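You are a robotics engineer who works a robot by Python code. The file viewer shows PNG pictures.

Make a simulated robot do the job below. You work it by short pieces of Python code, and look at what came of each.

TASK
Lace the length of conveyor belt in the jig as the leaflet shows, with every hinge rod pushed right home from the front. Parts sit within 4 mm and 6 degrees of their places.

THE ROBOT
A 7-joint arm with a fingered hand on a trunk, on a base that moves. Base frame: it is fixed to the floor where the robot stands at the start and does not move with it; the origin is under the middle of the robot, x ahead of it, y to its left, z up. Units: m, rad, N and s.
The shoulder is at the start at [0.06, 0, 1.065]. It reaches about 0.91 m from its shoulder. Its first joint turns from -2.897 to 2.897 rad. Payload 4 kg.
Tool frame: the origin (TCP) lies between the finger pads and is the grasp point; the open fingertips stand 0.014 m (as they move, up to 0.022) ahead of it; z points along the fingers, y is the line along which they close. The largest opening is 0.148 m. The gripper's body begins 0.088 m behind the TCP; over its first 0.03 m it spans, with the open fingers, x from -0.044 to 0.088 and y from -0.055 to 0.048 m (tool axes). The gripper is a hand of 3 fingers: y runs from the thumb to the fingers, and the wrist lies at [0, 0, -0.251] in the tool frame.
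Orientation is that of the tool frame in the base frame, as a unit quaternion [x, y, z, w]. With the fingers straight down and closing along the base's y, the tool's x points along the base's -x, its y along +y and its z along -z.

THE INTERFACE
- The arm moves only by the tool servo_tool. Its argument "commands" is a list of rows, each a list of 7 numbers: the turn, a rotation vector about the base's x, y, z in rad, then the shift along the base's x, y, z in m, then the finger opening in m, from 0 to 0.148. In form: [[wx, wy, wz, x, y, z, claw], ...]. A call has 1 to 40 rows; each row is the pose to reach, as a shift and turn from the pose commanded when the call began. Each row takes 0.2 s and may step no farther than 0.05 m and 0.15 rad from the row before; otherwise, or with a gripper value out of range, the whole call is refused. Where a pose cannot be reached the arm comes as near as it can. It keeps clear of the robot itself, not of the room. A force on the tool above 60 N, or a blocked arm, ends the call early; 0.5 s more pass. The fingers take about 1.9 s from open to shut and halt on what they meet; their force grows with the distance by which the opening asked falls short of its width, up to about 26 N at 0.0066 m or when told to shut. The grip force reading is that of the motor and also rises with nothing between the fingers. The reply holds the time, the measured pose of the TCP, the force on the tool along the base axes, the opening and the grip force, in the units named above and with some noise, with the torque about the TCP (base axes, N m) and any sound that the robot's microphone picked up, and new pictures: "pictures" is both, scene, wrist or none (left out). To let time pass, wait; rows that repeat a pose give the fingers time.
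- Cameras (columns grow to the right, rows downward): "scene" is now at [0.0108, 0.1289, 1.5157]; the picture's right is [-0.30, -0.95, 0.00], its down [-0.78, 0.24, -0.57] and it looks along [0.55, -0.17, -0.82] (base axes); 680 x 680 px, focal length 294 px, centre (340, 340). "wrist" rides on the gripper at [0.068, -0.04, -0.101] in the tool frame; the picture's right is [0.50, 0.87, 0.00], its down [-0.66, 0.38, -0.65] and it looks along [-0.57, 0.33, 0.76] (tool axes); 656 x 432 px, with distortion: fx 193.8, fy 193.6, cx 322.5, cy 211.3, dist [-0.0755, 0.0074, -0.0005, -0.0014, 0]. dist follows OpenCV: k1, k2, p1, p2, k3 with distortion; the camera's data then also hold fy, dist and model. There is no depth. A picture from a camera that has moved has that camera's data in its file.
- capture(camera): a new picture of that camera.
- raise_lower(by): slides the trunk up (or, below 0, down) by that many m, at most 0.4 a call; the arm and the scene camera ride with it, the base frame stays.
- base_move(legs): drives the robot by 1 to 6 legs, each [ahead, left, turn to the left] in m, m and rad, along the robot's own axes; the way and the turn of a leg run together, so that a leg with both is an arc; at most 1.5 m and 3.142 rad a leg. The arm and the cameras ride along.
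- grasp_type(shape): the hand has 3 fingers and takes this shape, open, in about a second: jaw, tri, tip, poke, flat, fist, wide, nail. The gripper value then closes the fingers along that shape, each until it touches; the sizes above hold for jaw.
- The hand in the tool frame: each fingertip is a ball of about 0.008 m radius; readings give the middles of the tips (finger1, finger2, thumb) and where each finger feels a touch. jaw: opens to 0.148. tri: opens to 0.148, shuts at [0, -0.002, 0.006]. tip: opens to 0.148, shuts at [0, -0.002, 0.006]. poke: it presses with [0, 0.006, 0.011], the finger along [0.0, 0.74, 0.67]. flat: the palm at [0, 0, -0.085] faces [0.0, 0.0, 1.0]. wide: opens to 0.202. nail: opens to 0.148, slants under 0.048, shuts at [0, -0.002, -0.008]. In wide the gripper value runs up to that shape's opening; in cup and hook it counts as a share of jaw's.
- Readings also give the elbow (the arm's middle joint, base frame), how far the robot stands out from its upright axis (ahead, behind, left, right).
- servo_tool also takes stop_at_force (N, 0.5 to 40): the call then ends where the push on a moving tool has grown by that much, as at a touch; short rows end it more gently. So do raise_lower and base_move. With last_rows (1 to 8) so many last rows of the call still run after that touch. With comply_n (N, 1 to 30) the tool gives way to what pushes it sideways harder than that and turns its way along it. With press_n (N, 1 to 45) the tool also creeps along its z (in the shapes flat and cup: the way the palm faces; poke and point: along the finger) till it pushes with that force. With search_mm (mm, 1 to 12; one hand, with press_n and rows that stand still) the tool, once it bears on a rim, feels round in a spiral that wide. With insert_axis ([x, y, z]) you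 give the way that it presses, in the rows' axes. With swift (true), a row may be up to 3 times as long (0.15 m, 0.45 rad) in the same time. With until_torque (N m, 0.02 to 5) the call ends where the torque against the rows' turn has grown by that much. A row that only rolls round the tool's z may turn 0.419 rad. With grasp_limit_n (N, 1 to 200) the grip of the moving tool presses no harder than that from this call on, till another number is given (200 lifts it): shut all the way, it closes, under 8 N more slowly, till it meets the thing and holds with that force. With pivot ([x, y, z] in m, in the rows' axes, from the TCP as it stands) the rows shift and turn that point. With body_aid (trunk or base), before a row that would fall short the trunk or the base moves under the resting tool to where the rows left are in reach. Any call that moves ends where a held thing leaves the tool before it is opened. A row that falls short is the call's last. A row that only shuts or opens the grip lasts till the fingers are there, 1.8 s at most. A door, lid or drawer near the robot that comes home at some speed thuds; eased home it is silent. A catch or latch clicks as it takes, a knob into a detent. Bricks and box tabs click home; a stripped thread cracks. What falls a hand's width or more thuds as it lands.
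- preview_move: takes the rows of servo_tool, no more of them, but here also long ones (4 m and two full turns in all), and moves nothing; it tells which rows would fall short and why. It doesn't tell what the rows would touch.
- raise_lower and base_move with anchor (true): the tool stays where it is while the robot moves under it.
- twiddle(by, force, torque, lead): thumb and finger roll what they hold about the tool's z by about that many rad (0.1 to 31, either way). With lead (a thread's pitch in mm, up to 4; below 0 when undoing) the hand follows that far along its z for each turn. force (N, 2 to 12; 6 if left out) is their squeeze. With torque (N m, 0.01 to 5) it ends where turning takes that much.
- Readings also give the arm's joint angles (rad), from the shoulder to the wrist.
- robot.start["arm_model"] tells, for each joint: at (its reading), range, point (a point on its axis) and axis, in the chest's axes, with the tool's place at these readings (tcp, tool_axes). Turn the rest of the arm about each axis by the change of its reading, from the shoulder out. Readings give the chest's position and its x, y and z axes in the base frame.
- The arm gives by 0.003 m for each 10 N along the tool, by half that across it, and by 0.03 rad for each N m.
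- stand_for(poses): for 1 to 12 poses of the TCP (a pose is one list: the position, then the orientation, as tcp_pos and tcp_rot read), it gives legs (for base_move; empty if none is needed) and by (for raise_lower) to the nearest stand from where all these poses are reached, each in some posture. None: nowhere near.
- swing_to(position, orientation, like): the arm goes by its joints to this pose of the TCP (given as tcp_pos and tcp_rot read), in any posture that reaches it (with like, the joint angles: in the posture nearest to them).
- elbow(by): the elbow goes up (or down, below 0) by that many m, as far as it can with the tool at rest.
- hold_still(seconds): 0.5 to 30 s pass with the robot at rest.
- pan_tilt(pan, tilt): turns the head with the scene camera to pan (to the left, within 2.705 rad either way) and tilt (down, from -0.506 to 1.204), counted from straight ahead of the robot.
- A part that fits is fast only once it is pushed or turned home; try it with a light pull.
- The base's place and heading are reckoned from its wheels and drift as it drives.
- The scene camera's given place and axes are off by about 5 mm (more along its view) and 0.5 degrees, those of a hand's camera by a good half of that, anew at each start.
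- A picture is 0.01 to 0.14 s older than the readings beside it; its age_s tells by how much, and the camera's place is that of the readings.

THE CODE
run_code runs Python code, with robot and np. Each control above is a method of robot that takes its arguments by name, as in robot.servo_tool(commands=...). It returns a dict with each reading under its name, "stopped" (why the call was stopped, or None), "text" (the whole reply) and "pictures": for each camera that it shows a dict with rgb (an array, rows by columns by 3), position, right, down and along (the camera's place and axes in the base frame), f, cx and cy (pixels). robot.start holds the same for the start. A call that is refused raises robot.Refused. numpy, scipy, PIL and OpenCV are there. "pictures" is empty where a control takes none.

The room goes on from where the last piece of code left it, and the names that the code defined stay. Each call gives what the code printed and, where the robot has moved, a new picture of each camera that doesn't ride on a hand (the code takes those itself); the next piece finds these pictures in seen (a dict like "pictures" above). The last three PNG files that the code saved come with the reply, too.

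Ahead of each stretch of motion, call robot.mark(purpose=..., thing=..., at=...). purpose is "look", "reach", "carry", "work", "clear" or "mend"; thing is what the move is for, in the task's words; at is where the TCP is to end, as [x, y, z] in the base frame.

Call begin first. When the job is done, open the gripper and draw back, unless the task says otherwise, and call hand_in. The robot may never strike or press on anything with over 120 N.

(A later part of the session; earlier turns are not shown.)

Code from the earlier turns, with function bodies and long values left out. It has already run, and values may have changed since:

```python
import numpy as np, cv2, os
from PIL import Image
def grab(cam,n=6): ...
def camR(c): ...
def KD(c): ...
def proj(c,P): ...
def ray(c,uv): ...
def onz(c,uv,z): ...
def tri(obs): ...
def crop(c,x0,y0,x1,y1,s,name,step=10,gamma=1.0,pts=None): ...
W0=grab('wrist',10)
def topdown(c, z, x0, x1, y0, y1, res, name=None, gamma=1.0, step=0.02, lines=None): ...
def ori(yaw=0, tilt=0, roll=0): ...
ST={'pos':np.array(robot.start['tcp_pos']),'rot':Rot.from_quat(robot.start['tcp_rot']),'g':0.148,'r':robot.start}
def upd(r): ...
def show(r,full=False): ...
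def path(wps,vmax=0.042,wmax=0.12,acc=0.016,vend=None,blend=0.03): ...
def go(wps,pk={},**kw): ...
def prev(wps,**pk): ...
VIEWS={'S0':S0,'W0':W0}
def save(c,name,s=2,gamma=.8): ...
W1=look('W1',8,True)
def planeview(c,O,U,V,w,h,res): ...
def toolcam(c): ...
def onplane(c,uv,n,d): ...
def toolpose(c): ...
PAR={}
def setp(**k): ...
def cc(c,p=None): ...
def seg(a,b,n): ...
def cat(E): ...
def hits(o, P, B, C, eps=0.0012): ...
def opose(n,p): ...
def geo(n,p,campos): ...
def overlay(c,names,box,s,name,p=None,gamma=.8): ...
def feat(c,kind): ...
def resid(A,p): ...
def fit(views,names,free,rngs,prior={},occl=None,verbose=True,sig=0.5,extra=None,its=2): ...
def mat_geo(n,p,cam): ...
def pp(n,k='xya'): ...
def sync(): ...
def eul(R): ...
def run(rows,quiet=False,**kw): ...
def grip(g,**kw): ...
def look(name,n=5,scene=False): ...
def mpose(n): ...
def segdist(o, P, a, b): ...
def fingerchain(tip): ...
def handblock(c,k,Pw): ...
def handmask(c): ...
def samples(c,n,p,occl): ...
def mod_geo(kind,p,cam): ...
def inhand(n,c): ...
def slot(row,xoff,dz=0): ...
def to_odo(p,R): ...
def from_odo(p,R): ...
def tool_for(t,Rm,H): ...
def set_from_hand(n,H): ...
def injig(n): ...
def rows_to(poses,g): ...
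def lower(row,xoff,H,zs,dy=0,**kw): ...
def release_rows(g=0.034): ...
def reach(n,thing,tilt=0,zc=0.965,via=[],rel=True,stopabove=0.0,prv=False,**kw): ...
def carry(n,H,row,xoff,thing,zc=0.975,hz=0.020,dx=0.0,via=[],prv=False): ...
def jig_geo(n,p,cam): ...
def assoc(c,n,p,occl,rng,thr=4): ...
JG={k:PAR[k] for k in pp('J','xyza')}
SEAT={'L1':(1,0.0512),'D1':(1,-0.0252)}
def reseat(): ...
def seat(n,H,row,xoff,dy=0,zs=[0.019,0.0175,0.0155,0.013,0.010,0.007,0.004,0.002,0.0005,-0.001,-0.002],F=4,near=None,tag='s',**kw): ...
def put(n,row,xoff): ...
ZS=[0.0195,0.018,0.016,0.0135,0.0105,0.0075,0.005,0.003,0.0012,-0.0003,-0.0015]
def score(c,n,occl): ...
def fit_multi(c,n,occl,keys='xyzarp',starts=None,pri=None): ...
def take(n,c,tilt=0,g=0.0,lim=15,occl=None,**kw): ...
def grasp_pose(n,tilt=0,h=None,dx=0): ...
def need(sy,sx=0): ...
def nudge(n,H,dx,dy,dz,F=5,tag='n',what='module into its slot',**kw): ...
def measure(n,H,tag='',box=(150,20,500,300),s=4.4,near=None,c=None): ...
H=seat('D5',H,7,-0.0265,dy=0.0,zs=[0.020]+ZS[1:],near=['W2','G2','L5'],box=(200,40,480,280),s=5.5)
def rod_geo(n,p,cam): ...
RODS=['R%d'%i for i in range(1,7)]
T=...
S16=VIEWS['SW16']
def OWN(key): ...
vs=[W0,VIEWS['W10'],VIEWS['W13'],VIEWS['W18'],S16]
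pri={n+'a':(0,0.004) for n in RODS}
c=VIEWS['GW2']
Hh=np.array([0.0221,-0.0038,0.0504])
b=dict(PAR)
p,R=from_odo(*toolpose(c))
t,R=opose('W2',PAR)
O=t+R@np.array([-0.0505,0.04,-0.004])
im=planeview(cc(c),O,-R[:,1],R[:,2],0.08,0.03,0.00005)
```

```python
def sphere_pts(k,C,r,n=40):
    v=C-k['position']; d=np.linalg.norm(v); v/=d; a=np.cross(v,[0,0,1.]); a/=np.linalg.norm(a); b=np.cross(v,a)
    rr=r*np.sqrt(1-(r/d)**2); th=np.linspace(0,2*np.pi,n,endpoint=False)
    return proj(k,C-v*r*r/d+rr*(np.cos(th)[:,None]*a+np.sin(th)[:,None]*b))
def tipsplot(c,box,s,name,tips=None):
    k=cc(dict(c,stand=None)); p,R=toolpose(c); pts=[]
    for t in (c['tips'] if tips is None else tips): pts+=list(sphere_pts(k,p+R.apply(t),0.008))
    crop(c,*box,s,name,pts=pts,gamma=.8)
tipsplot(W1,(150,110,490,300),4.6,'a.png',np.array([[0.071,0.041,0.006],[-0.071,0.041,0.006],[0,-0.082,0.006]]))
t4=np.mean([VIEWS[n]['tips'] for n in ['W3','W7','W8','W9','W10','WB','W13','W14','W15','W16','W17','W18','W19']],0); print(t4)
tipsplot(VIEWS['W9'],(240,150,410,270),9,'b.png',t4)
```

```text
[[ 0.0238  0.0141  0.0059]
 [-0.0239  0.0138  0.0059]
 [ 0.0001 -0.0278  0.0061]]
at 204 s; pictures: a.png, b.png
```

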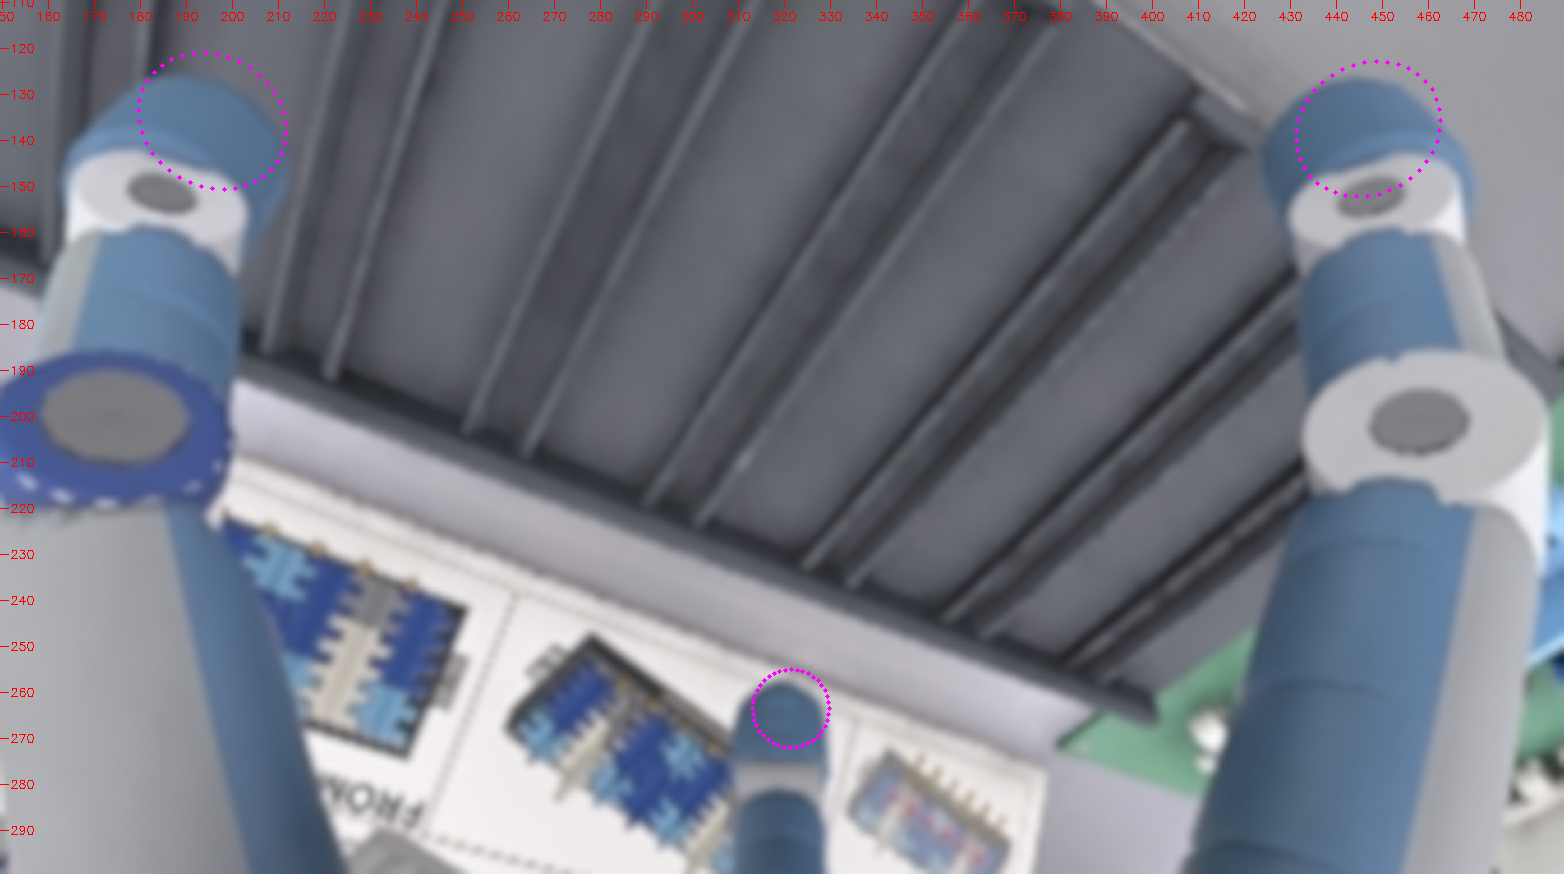

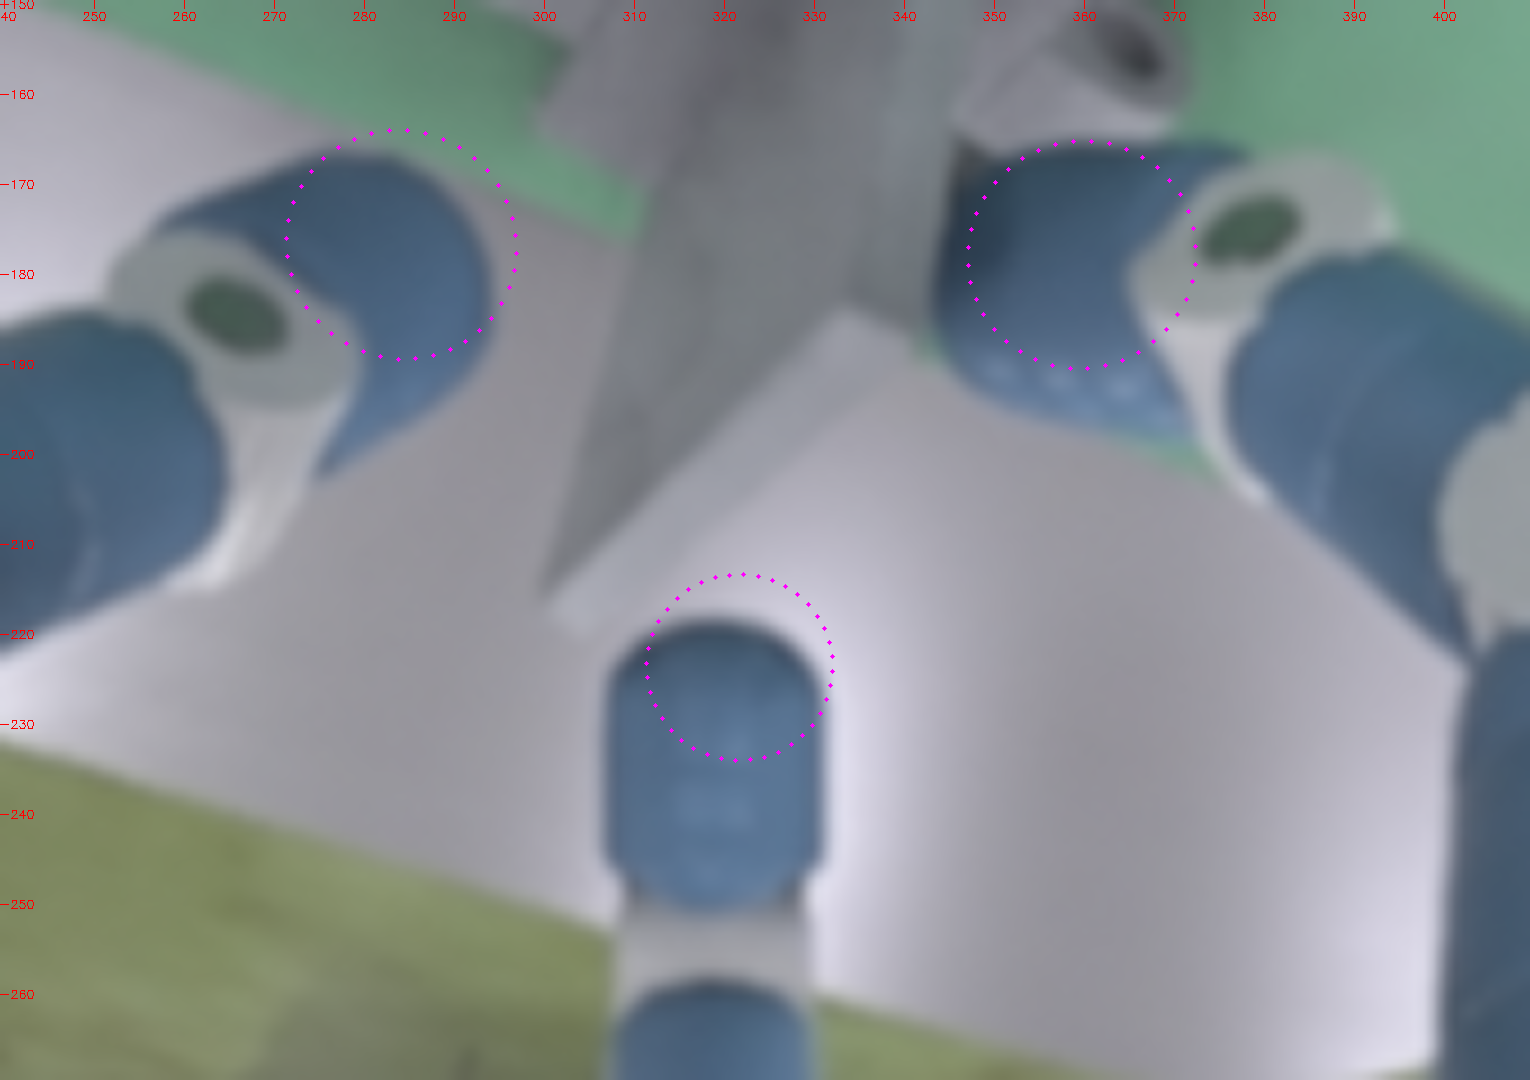

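```python
print(ST['pos'],ST['g'],ST['stand'],np.round(eul(ST['rot']),2))
print({k:round(v,5) for k,v in PAR.items() if k[0] in 'qRJj' or k[:2] in('wt','wr','st','sr')})
print(ST['r']['text'])
```

```text
[ 0.5574 -0.2199  0.924 ] 0.0 B [ 0.63 -1.63 -1.54]
{'wrx': np.float64(0.007), 'wry': np.float64(-0.00482), 'wrz': np.float64(0.004), 'wtx': np.float64(0.00057), 'wty': np.float64(3e-05), 'wtz': np.float64(0.00052), 'srx': np.float64(0.00091), 'sry': np.float64(0.0038), 'srz': np.float64(-0.00357), 'stx': np.float64(0.00036), 'sty': np.float64(-0.00172), 'stz': np.float64(-0.00289), 'Rk': np.float64(0.00765), 'Jx': 0.5831, 'Jy': -0.0708, 'Jz': 0.888, 'Ja': np.float64(0.00175), 'jw': 0.194, 'jf': np.float64(0.08434), 'jb': 0.077, 'jbt': np.float64(0.00617), 'jbh': np.float64(0.01256), 'jro': np.float64(0.00879), 'jri': np.float64(0.00709), 'jrh': np.float64(0.0068), 'jsf': np.float64(0.0798), 'jst': 0.004, 'jsh': np.float64(0.0094), 'jh': np.float64(0.03805), 'jsi': 0.0045, 'jsz': 0.003, 'jbz': np.float64(0.00993), 'jrc': 0.008, 'qr': np.float64(0.00341), 'ql': np.float64(0.14772), 'qt': np.float64(0.00815), 'qtr': np.float64(0.00154), 'qhr': np.float64(0.00604), 'qhl': np.float64(0.01032), 'R1x': np.float64(0.36184), 'R1y': np.float64(-0.33977), 'R1z': np.float64(0.02102), 'R1a': np.float64(0.00221), 'R1p': 0.0, 'R1r': 0.0, 'R2x': np.float64(0.36211), 'R2y': np.float64(-0.38469), 'R2z': np.float64(0.0206), 'R2a': np.float64(0.0023), 'R2p': 0.0, 'R2r': 0.0, 'R3x': np.float64(0.36229), 'R3y': np.float64(-0.42994), 'R3z': np.float64(0.02012), 'R3a': np.float64(0.00293), 'R3p': 0.0, 'R3r': 0.0, 'R4x': np.float64(0.36197), 'R4y': np.float64(-0.4753), 'R4z': np.float64(0.01964), 'R4a': np.float64(0.00313), 'R4p': 0.0, 'R4r': 0.0, 'R5x': np.float64(0.36224), 'R5y': np.float64(-0.52077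), 'R5z': np.float64(0.01998), 'R5a': np.float64(0.00038), 'R5p': 0.0, 'R5r': 0.0, 'R6x': np.float64(0.36245), 'R6y': np.float64(-0.56594), 'R6z': np.float64(0.02042), 'R6a': np.float64(-0.00063), 'R6p': 0.0, 'R6r': 0.0}
time_s: 204.0
tcp_pos: [0.5574, -0.2216, 0.9244]
tcp_rot: [-0.005, 1.0, -0.015, -0.014]
contact_force: [0.1, -0.6, 2.2]
ft_torque: [-0.03, 0.0, 0.0]
gripper_width: 0.0056
grasp_force: 14.8
shape: jaw
fingertips: [[0.0044, 0.0035, 0.0038], [-0.0052, 0.0038, 0.0054], [0.0, -0.0113, 0.0062]]
touch: [-, -, [-0.0011, -0.0074, 0.0059]]
joint angles: [0.241, 0.6, 0.201, 1.571, -0.171, 1.014, -1.564]
elbow: [0.2769, -0.2103, 1.3237]
joints allow a turn about the tool's z of: [5.411, -1.92]
trunk travel left (down, up): [-0.5, 0.09]
robot x, y, heading: [0.0009, -0.1643, 0.0]
stands out: [0.612, 0.285, 0.319, 0.276]
chest position: [-0.0008, -0.1628, 1.0642]
chest axes: [[1.0, -0.0005, 0.0001], [0.0005, 1.0, -0.0001], [-0.0001, 0.0001, 1.0]]
head pan, tilt: [-0.302, 0.958]
at 204 s; pictures: none, as the robot has not moved
```

```python
c=look('z0',5,scene=True); save(c,'w.png'); save(VIEWS['Sz0'],'s.png')
print(VIEWS['Sz0']['position'],VIEWS['Sz0']['along'])
crop(VIEWS['Sz0'],200,200,520,500,3,'s2.png',step=20)
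```

```text
[ 0.0103 -0.0339  1.516 ] [ 0.5486 -0.1708 -0.8185]
at 204 s; pictures: w.png, s.png, s2.png
```

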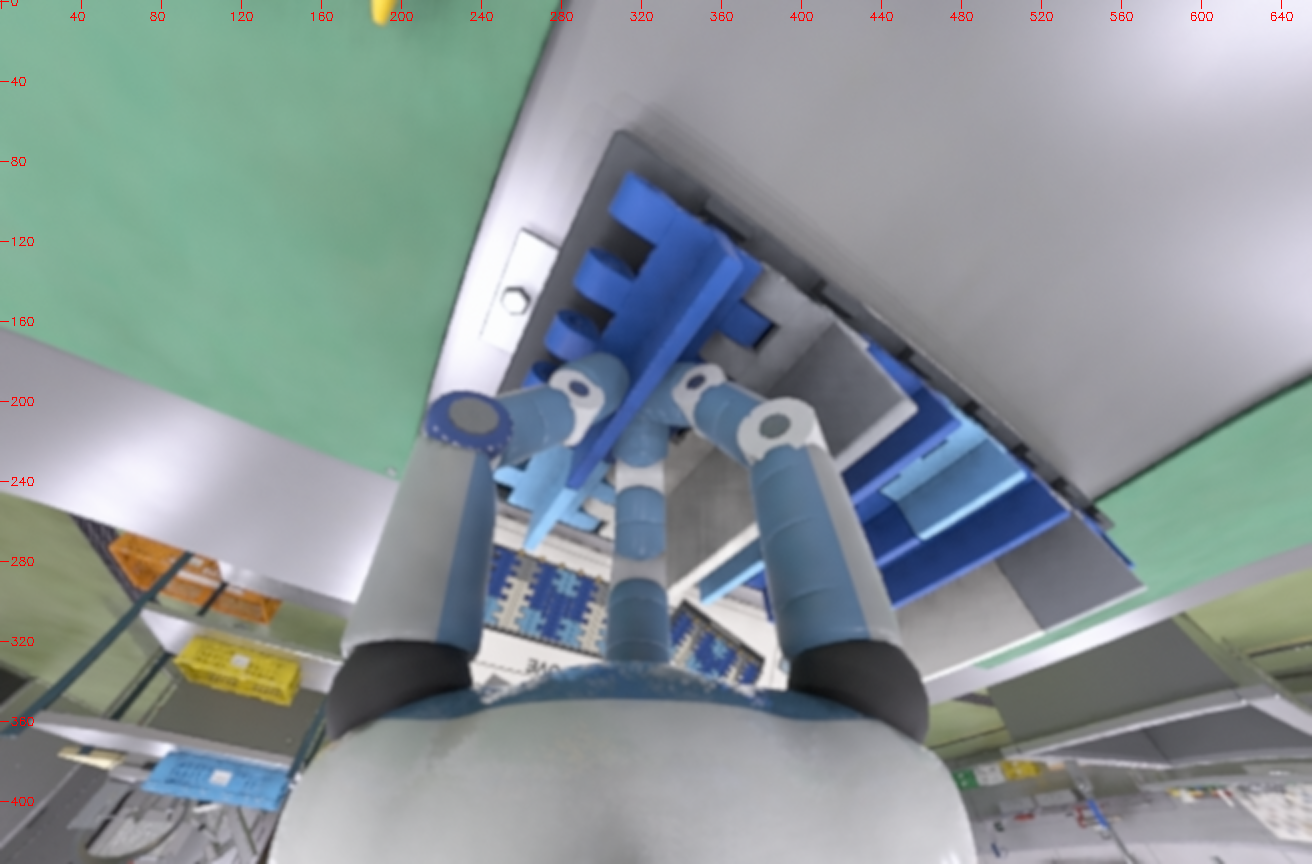

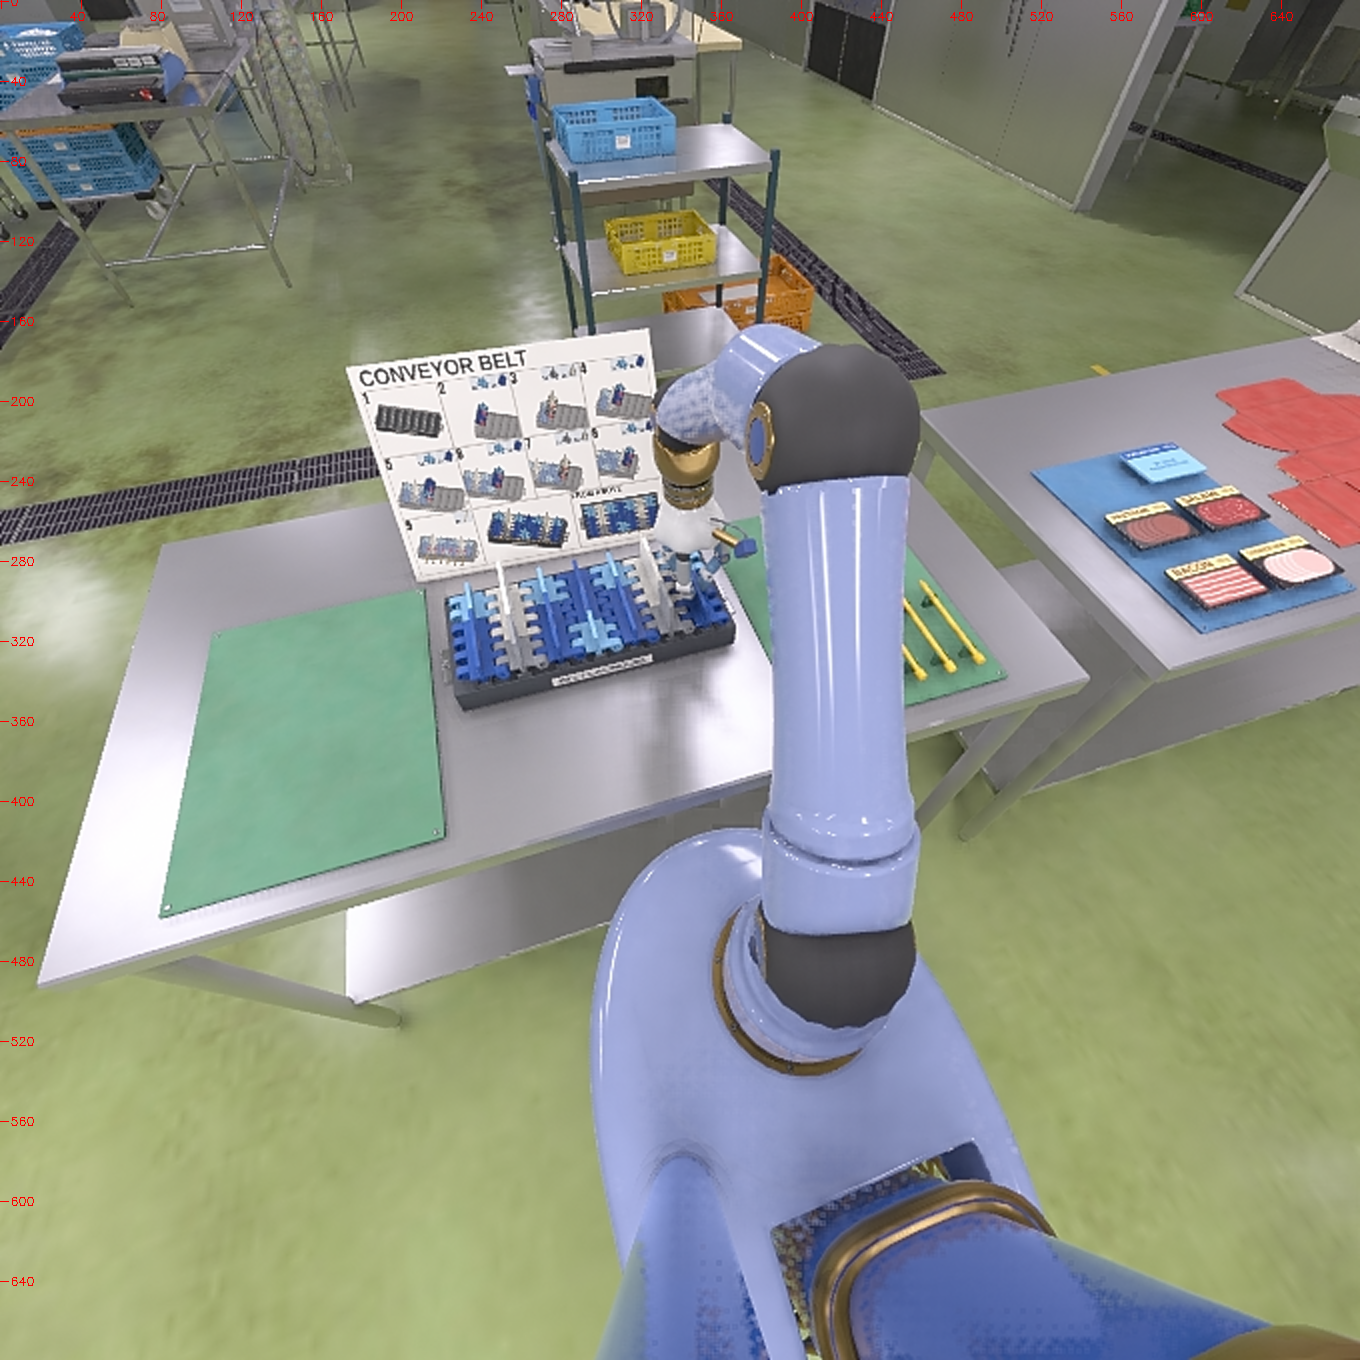

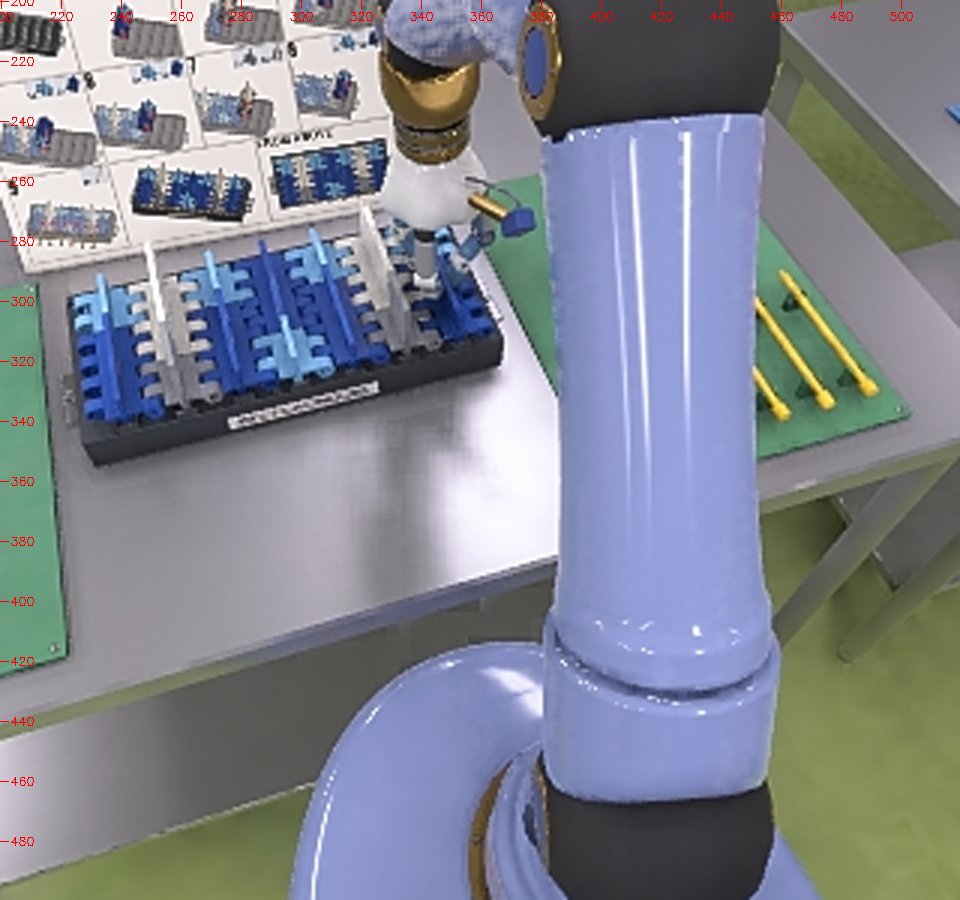

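```python
def rodpt(n,s):
    t,R=opose(n,PAR); return t+R@np.array([s,0,0])
GS=0.043
def rod_grasp(n,dz=0.0055):
    R=ori(np.degrees(PAR[n+'a']),0)
    return to_odo(rodpt(n,GS)+np.array([0,0.003,dz]),R)
p,R=rod_grasp('R1'); print(p)
p0=ST['pos'].copy()
wps=[(np.r_[p0[:2],0.985],None,0.034),(p+[0.03,0.02,0.085],R,0.032),(p+[0,0,0.055],R,0.032),(p+[0,0,0.022],R,0.032)]
g0=ST['g']; ST['g']=0.034; prev(wps); ST['g']=g0
robot.mark(purpose='clear',thing='dark-blue long module, row 7',at=[float(p0[0]),float(p0[1]),float(p0[2])])
r=run(release_rows())
robot.mark(purpose='reach',thing='hinge rod 1',at=[float(v) for v in p])
r=go(wps,stop_at_force=None) if False else go(wps)
c=look('r1a',5,scene=True); save(c,'w.png')
```

```text
[ 0.4034 -0.3368  0.8815]
10 rows; every row is in reach
fingertips at the last pose, as now bent (base frame): [[0.398, -0.334, 0.898], [0.408, -0.334, 0.897], [0.403, -0.35, 0.896]]
t 205.5 pos [ 0.558  -0.2202  0.9225] ypr [ 0.63 -1.57 -1.53] err [ 0.5 -0.6  0.1] F [0.6, 0.2, 0.6] T [0.01, 0.02, 0.02] w 0.0346 gf 0.0 stop None
   | mean force: [-0.1, 0.22, 1.23]
t 207.9 pos [ 0.4011 -0.3382  0.9039] ypr [ 0.28 -0.18 -0.18] err [-1.8 -2.   0.4] F [0.3, 0.8, 0.1] T [-0.02, 0.0, -0.03] w 0.0334 gf 0.0 stop None
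at 208 s; pictures: scene, w.png
```

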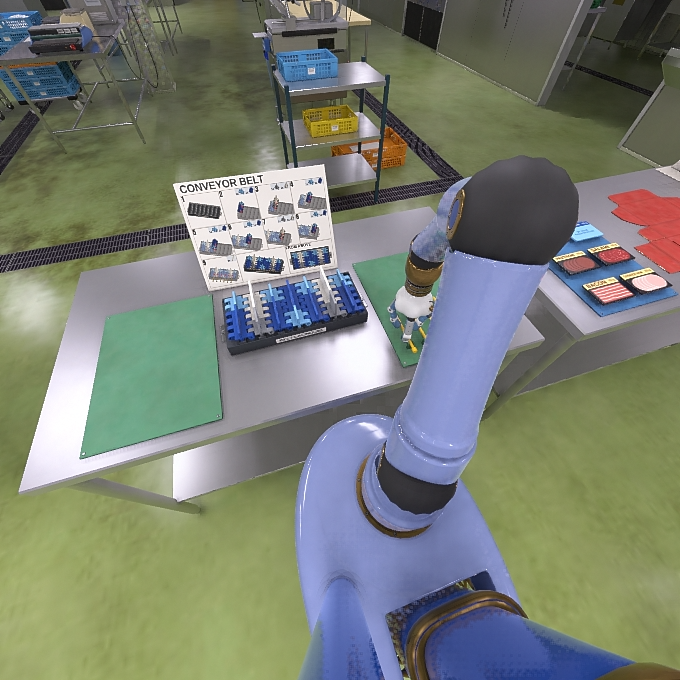

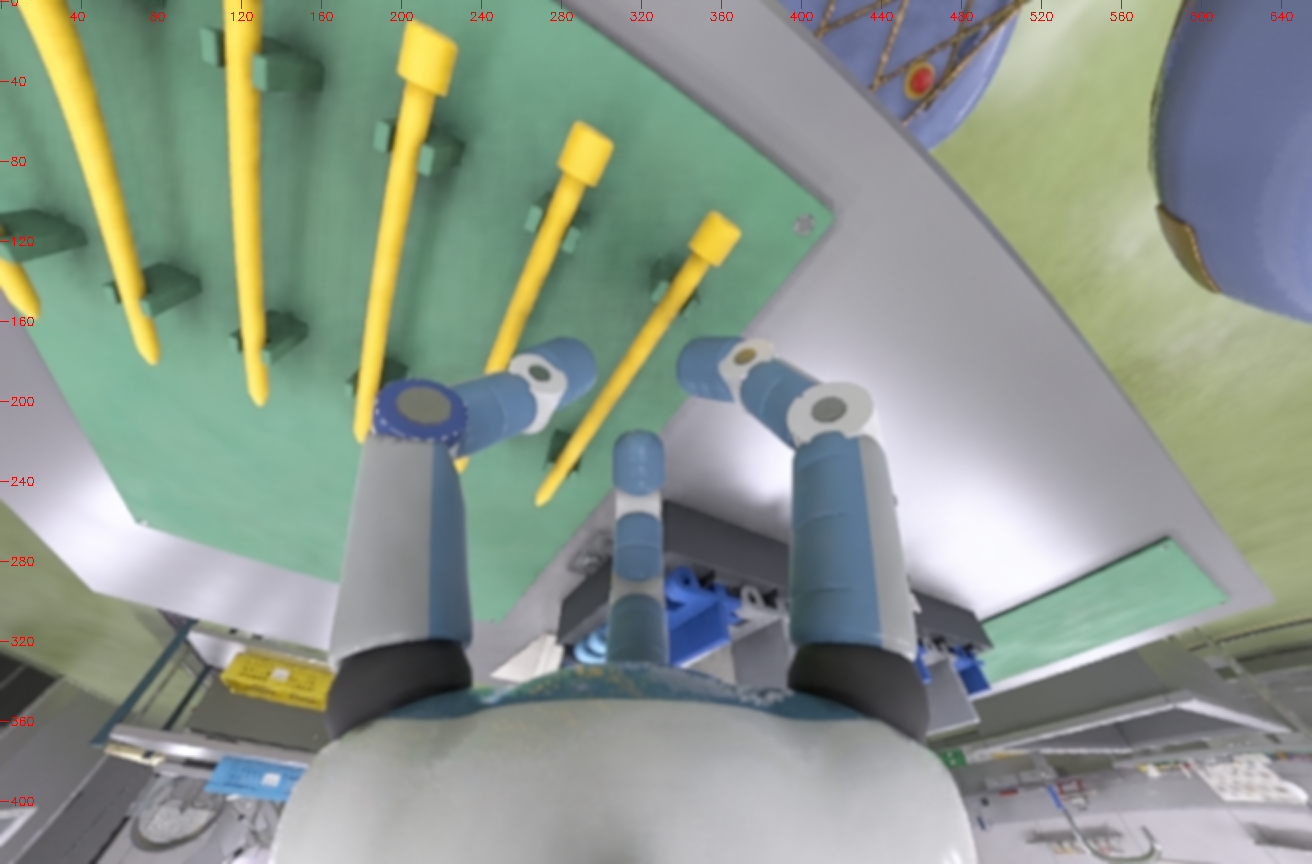

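```python
c=VIEWS['r1a']; RN=['R1','R2','R3','R4','R5','R6']
R0={k:PAR[k] for n in RN for k in pp(n,'xyzap')}
# common offset of the view: all rods move together
def common(p,ns=RN[:5]):
    r=[]
    for n in ns[1:]:
        for a,s in zip('xyz',(0.0005,0.0004,0.0005)):
            r.append(((p[n+a]-R0[n+a])-(p[ns[0]+a]-R0[ns[0]+a]))/s)
    return np.array(r)
As=fit([c],RN[:5],sum([pp(n,'xyza') for n in RN[:5]],[]),[8,4,2,1.5],extra=common)
overlay(c,RN[:5],(0,0,400,280),3,'o.png')
crop(VIEWS['Sr1a'],215,255,375,365,8,'s2.png',step=20)
```

```text
n 424 of 444 median |r| 0.13
R1x 358.86(0.32)  R1y -341.18(0.17)  R1z 21.73(0.39)  R1a -0.05°(0.17)  R2x 358.97(0.36)  R2y -386.11(0.19)  R2z 21.28(0.62)  R2a -0.17°(0.37)  R3x 359.41(0.35)  R3y -431.35(0.25)  R3z 20.84(0.55)  R3a -0.17°(0.19)  R4x 359.07(0.59)  R4y -476.74(0.34)  R4z 20.49(0.45)  R4a -0.25°(0.19)  R5x 359.35(0.58)  R5y -522.03(0.38)  R5z 20.52(0.39)  R5a -0.26°(0.24)
at 208 s; pictures: o.png, s2.png
```

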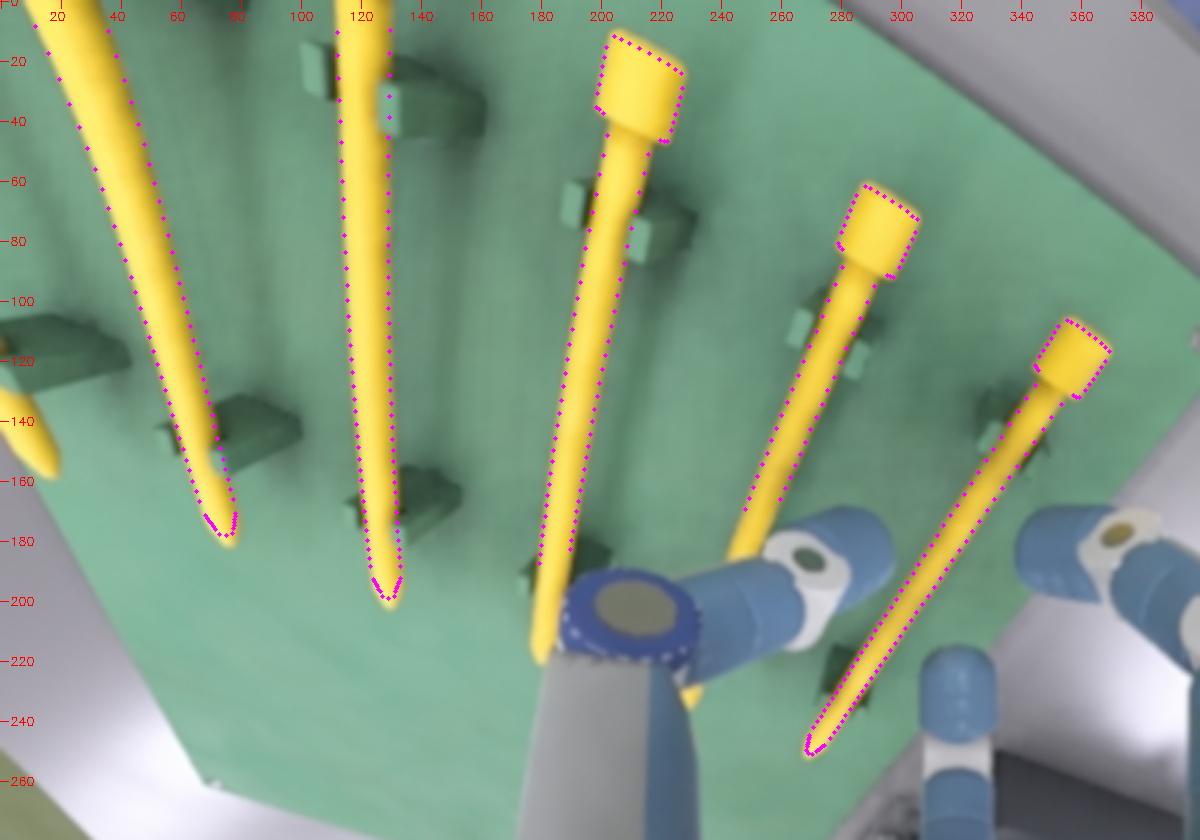

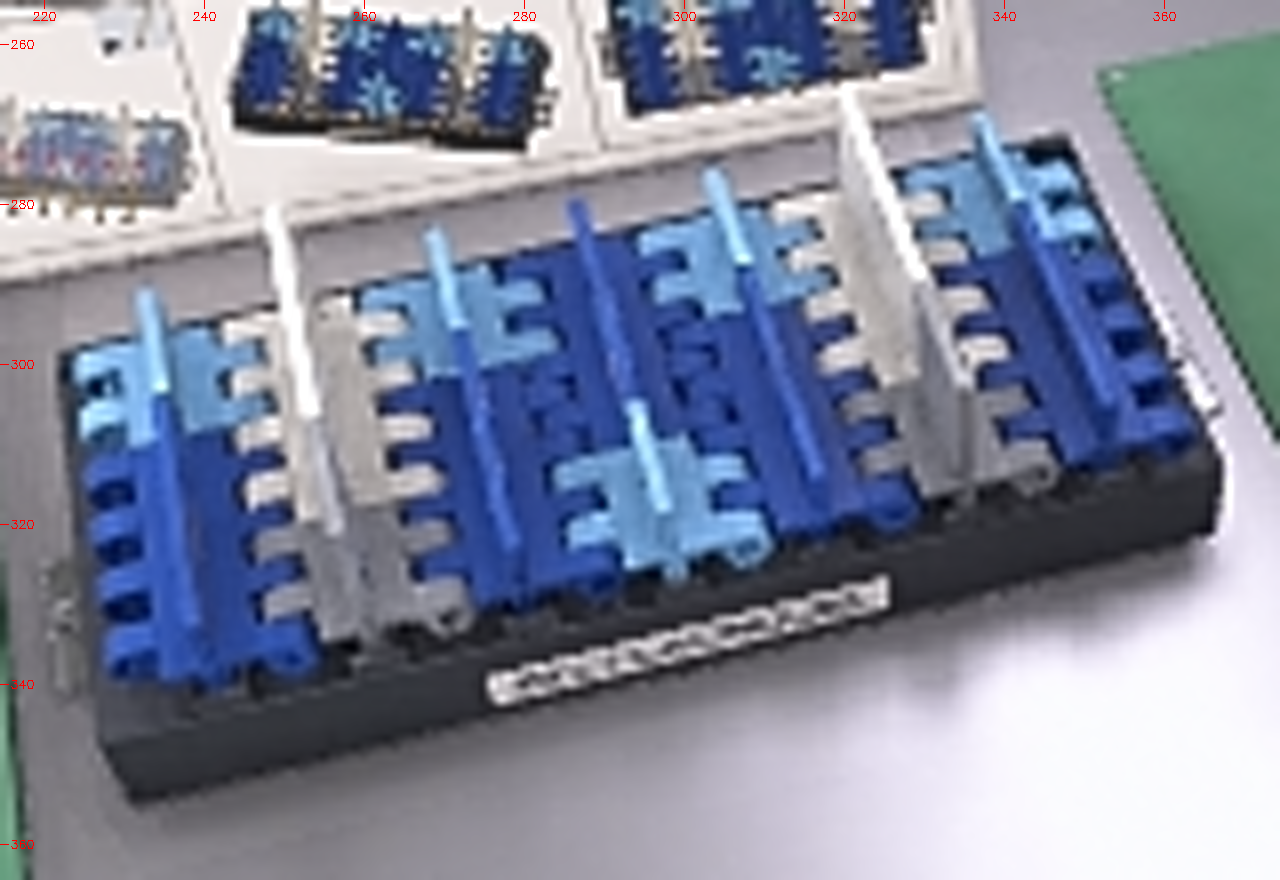

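```python
c=VIEWS['r1a']
k=cc(c)
for uv in [(187,73),(194,63),(214,75),(210,87)]:
    print(onz(k,uv,0.8805)-rodpt('R3',0))
PAR['ql']=0.150
As=fit([c],RN[:5],sum([pp(n,'xyza') for n in RN[:5]],[])+['ql','qt','qtr','qr','qhr','qhl'],[3,2,1.5],extra=common)
GS=0.045
p,R=rod_grasp('R1',0.0052); print(p)
robot.mark(purpose='reach',thing='hinge rod 1',at=[float(v) for v in p])
r=go([(p,R,0.030)],pk=dict(vmax=0.015,acc=0.007),stop_at_force=5)
c=look('r1b',5); save(c,'w.png')
As=fit([c],RN[:5],sum([pp(n,'xyza') for n in RN[:5]],[]),[4,2,1.5],extra=common)
H=inhand('R1',c); print('grasp point in tool',(H[0]+H[1].apply([GS,0,0]))*1e3, c['tips'])
```

```text
[[ 0.0201 -0.0066  0.0047]]
[[ 0.0133 -0.0039  0.0047]]
[[0.0139 0.0073 0.0047]]
[[0.021  0.0066 0.0047]]
n 435 of 444 median |r| 0.08
R1x 359.30(0.31)  R1y -341.20(0.16)  R1z 21.58(0.38)  R1a -0.00°(0.15)  R2x 359.49(0.31)  R2y -386.13(0.17)  R2z 21.14(0.62)  R2a -0.15°(0.33)  R3x 359.60(0.29)  R3y -431.39(0.25)  R3z 20.72(0.54)  R3a -0.18°(0.19)  R4x 359.48(0.57)  R4y -476.82(0.33)  R4z 20.38(0.44)  R4a -0.24°(0.16)  R5x 359.69(0.57)  R5y -522.12(0.37)  R5z 20.37(0.37)  R5a -0.32°(0.20)  ql 150.58(2.38)  qt 6.72(2.59)  qtr 1.81(0.88)  qr 3.41(0.05)  qhr 5.84(0.14)  qhl 11.51(0.30)
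[ 0.4028 -0.3384  0.8818]
t 209.3 pos [ 0.4042 -0.3386  0.8818] ypr [-0.25 -0.18 -0.13] err [-0.4 -2.2  0.4] F [-0.6, 0.7, -0.1] T [0.01, -0.02, 0.0] w 0.0298 gf 0.1 stop None
n 397 of 409 median |r| 0.09
R1x 360.56(0.21)  R1y -341.12(0.15)  R1z 21.50(0.32)  R1a -0.03°(0.13)  R2x 360.70(0.21)  R2y -386.05(0.15)  R2z 21.06(0.56)  R2a -0.17°(0.37)  R3x 360.79(0.22)  R3y -431.28(0.25)  R3z 20.61(0.47)  R3a -0.32°(0.15)  R4x 360.74(0.51)  R4y -476.71(0.32)  R4z 20.27(0.34)  R4a -0.39°(0.15)  R5x 360.93(0.51)  R5y -522.09(0.39)  R5z 20.34(0.34)  R5a -0.38°(0.26)
grasp point in tool [ 0.1248 -2.6829  5.331 ] [[ 0.0202  0.0109  0.0058]
 [-0.0199  0.0105  0.0058]
 [ 0.0008 -0.0231  0.0064]]
at 209 s; pictures: scene, w.png
```

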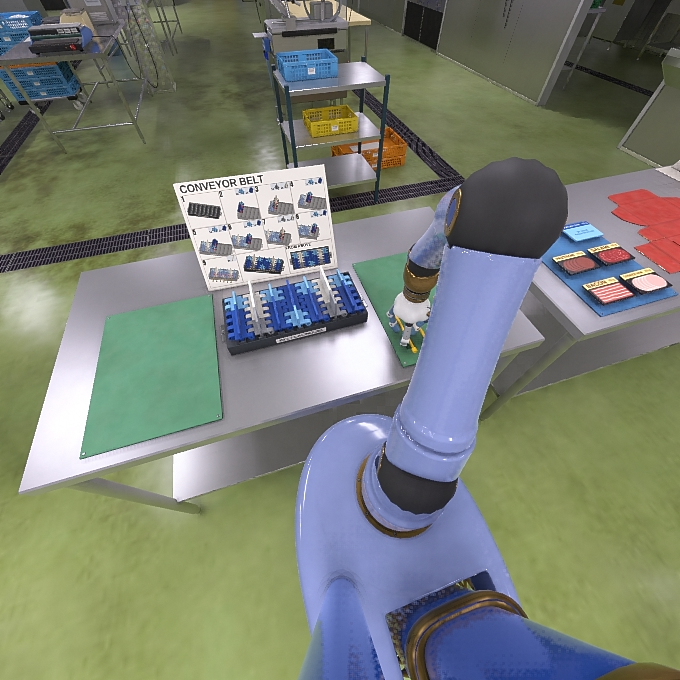

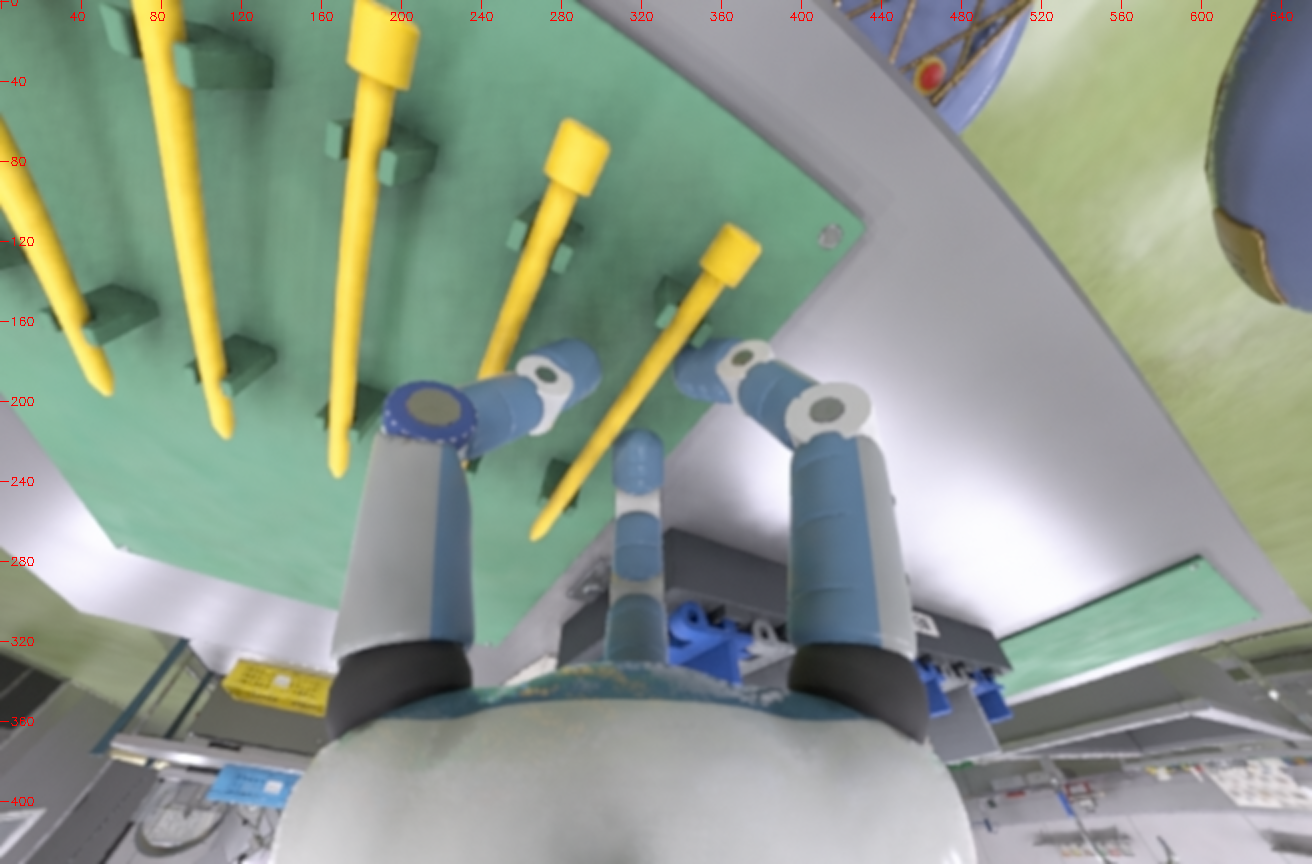

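```python
r=grip(0.0,grasp_limit_n=15)
print(r['fingertips'],r.get('touch'))
c=look('r1c',5); save(c,'w.png')
As=fit([c],RN[:5],sum([pp(n,'xyza') for n in RN[:5]],[])+['R1p'],[4,2,1.5],extra=lambda p:np.r_[common(p,RN[1:5])])
H=inhand('R1',c); print('grasp point in tool',(H[0]+H[1].apply([GS,0,0]))*1e3,'dir',H[1].apply([1,0,0]))
overlay(c,RN[:3],(220,80,420,300),5,'o.png')
```

```text
t 210.7 pos [ 0.4043 -0.3384  0.8819] ypr [-0.26 -0.18 -0.11] err [-0.3 -2.   0.6] F [-0.1, 0.7, 1.0] T [0.03, 0.01, -0.01] w 0.0061 gf 0.1 stop None
   | mean force: [-0.22, 0.18, -0.23]
   | touch: [[0.0086, -0.0008, 0.0051], [-0.0083, -0.0005, 0.0047], [-0.0003, -0.0085, 0.0052]]
[[0.0097, 0.0062, 0.0072], [-0.0088, 0.006, 0.0069], [-0.0001, -0.0144, 0.006]] [[0.0086, -0.0008, 0.0051], [-0.0083, -0.0005, 0.0047], [-0.0003, -0.0085, 0.0052]]
n 415 of 428 median |r| 0.08
R1x 360.67(0.36)  R1y -341.37(0.73)  R1z 21.55(2.13)  R1a -0.07°(0.30)  R2x 360.49(0.20)  R2y -385.83(0.15)  R2z 21.32(0.43)  R2a -0.18°(0.32)  R3x 360.59(0.21)  R3y -431.07(0.26)  R3z 20.83(0.49)  R3a -0.29°(0.12)  R4x 360.40(0.51)  R4y -476.47(0.35)  R4z 20.48(0.38)  R4a -0.37°(0.15)  R5x 360.59(0.51)  R5y -521.87(0.40)  R5z 20.56(0.37)  R5a -0.34°(0.25)  R1p 0.15°(0.83)
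grasp point in tool [ 0.0662 -3.1533  5.5293] dir [-1.      0.0013  0.0007]
at 211 s; pictures: scene, w.png, o.png
```

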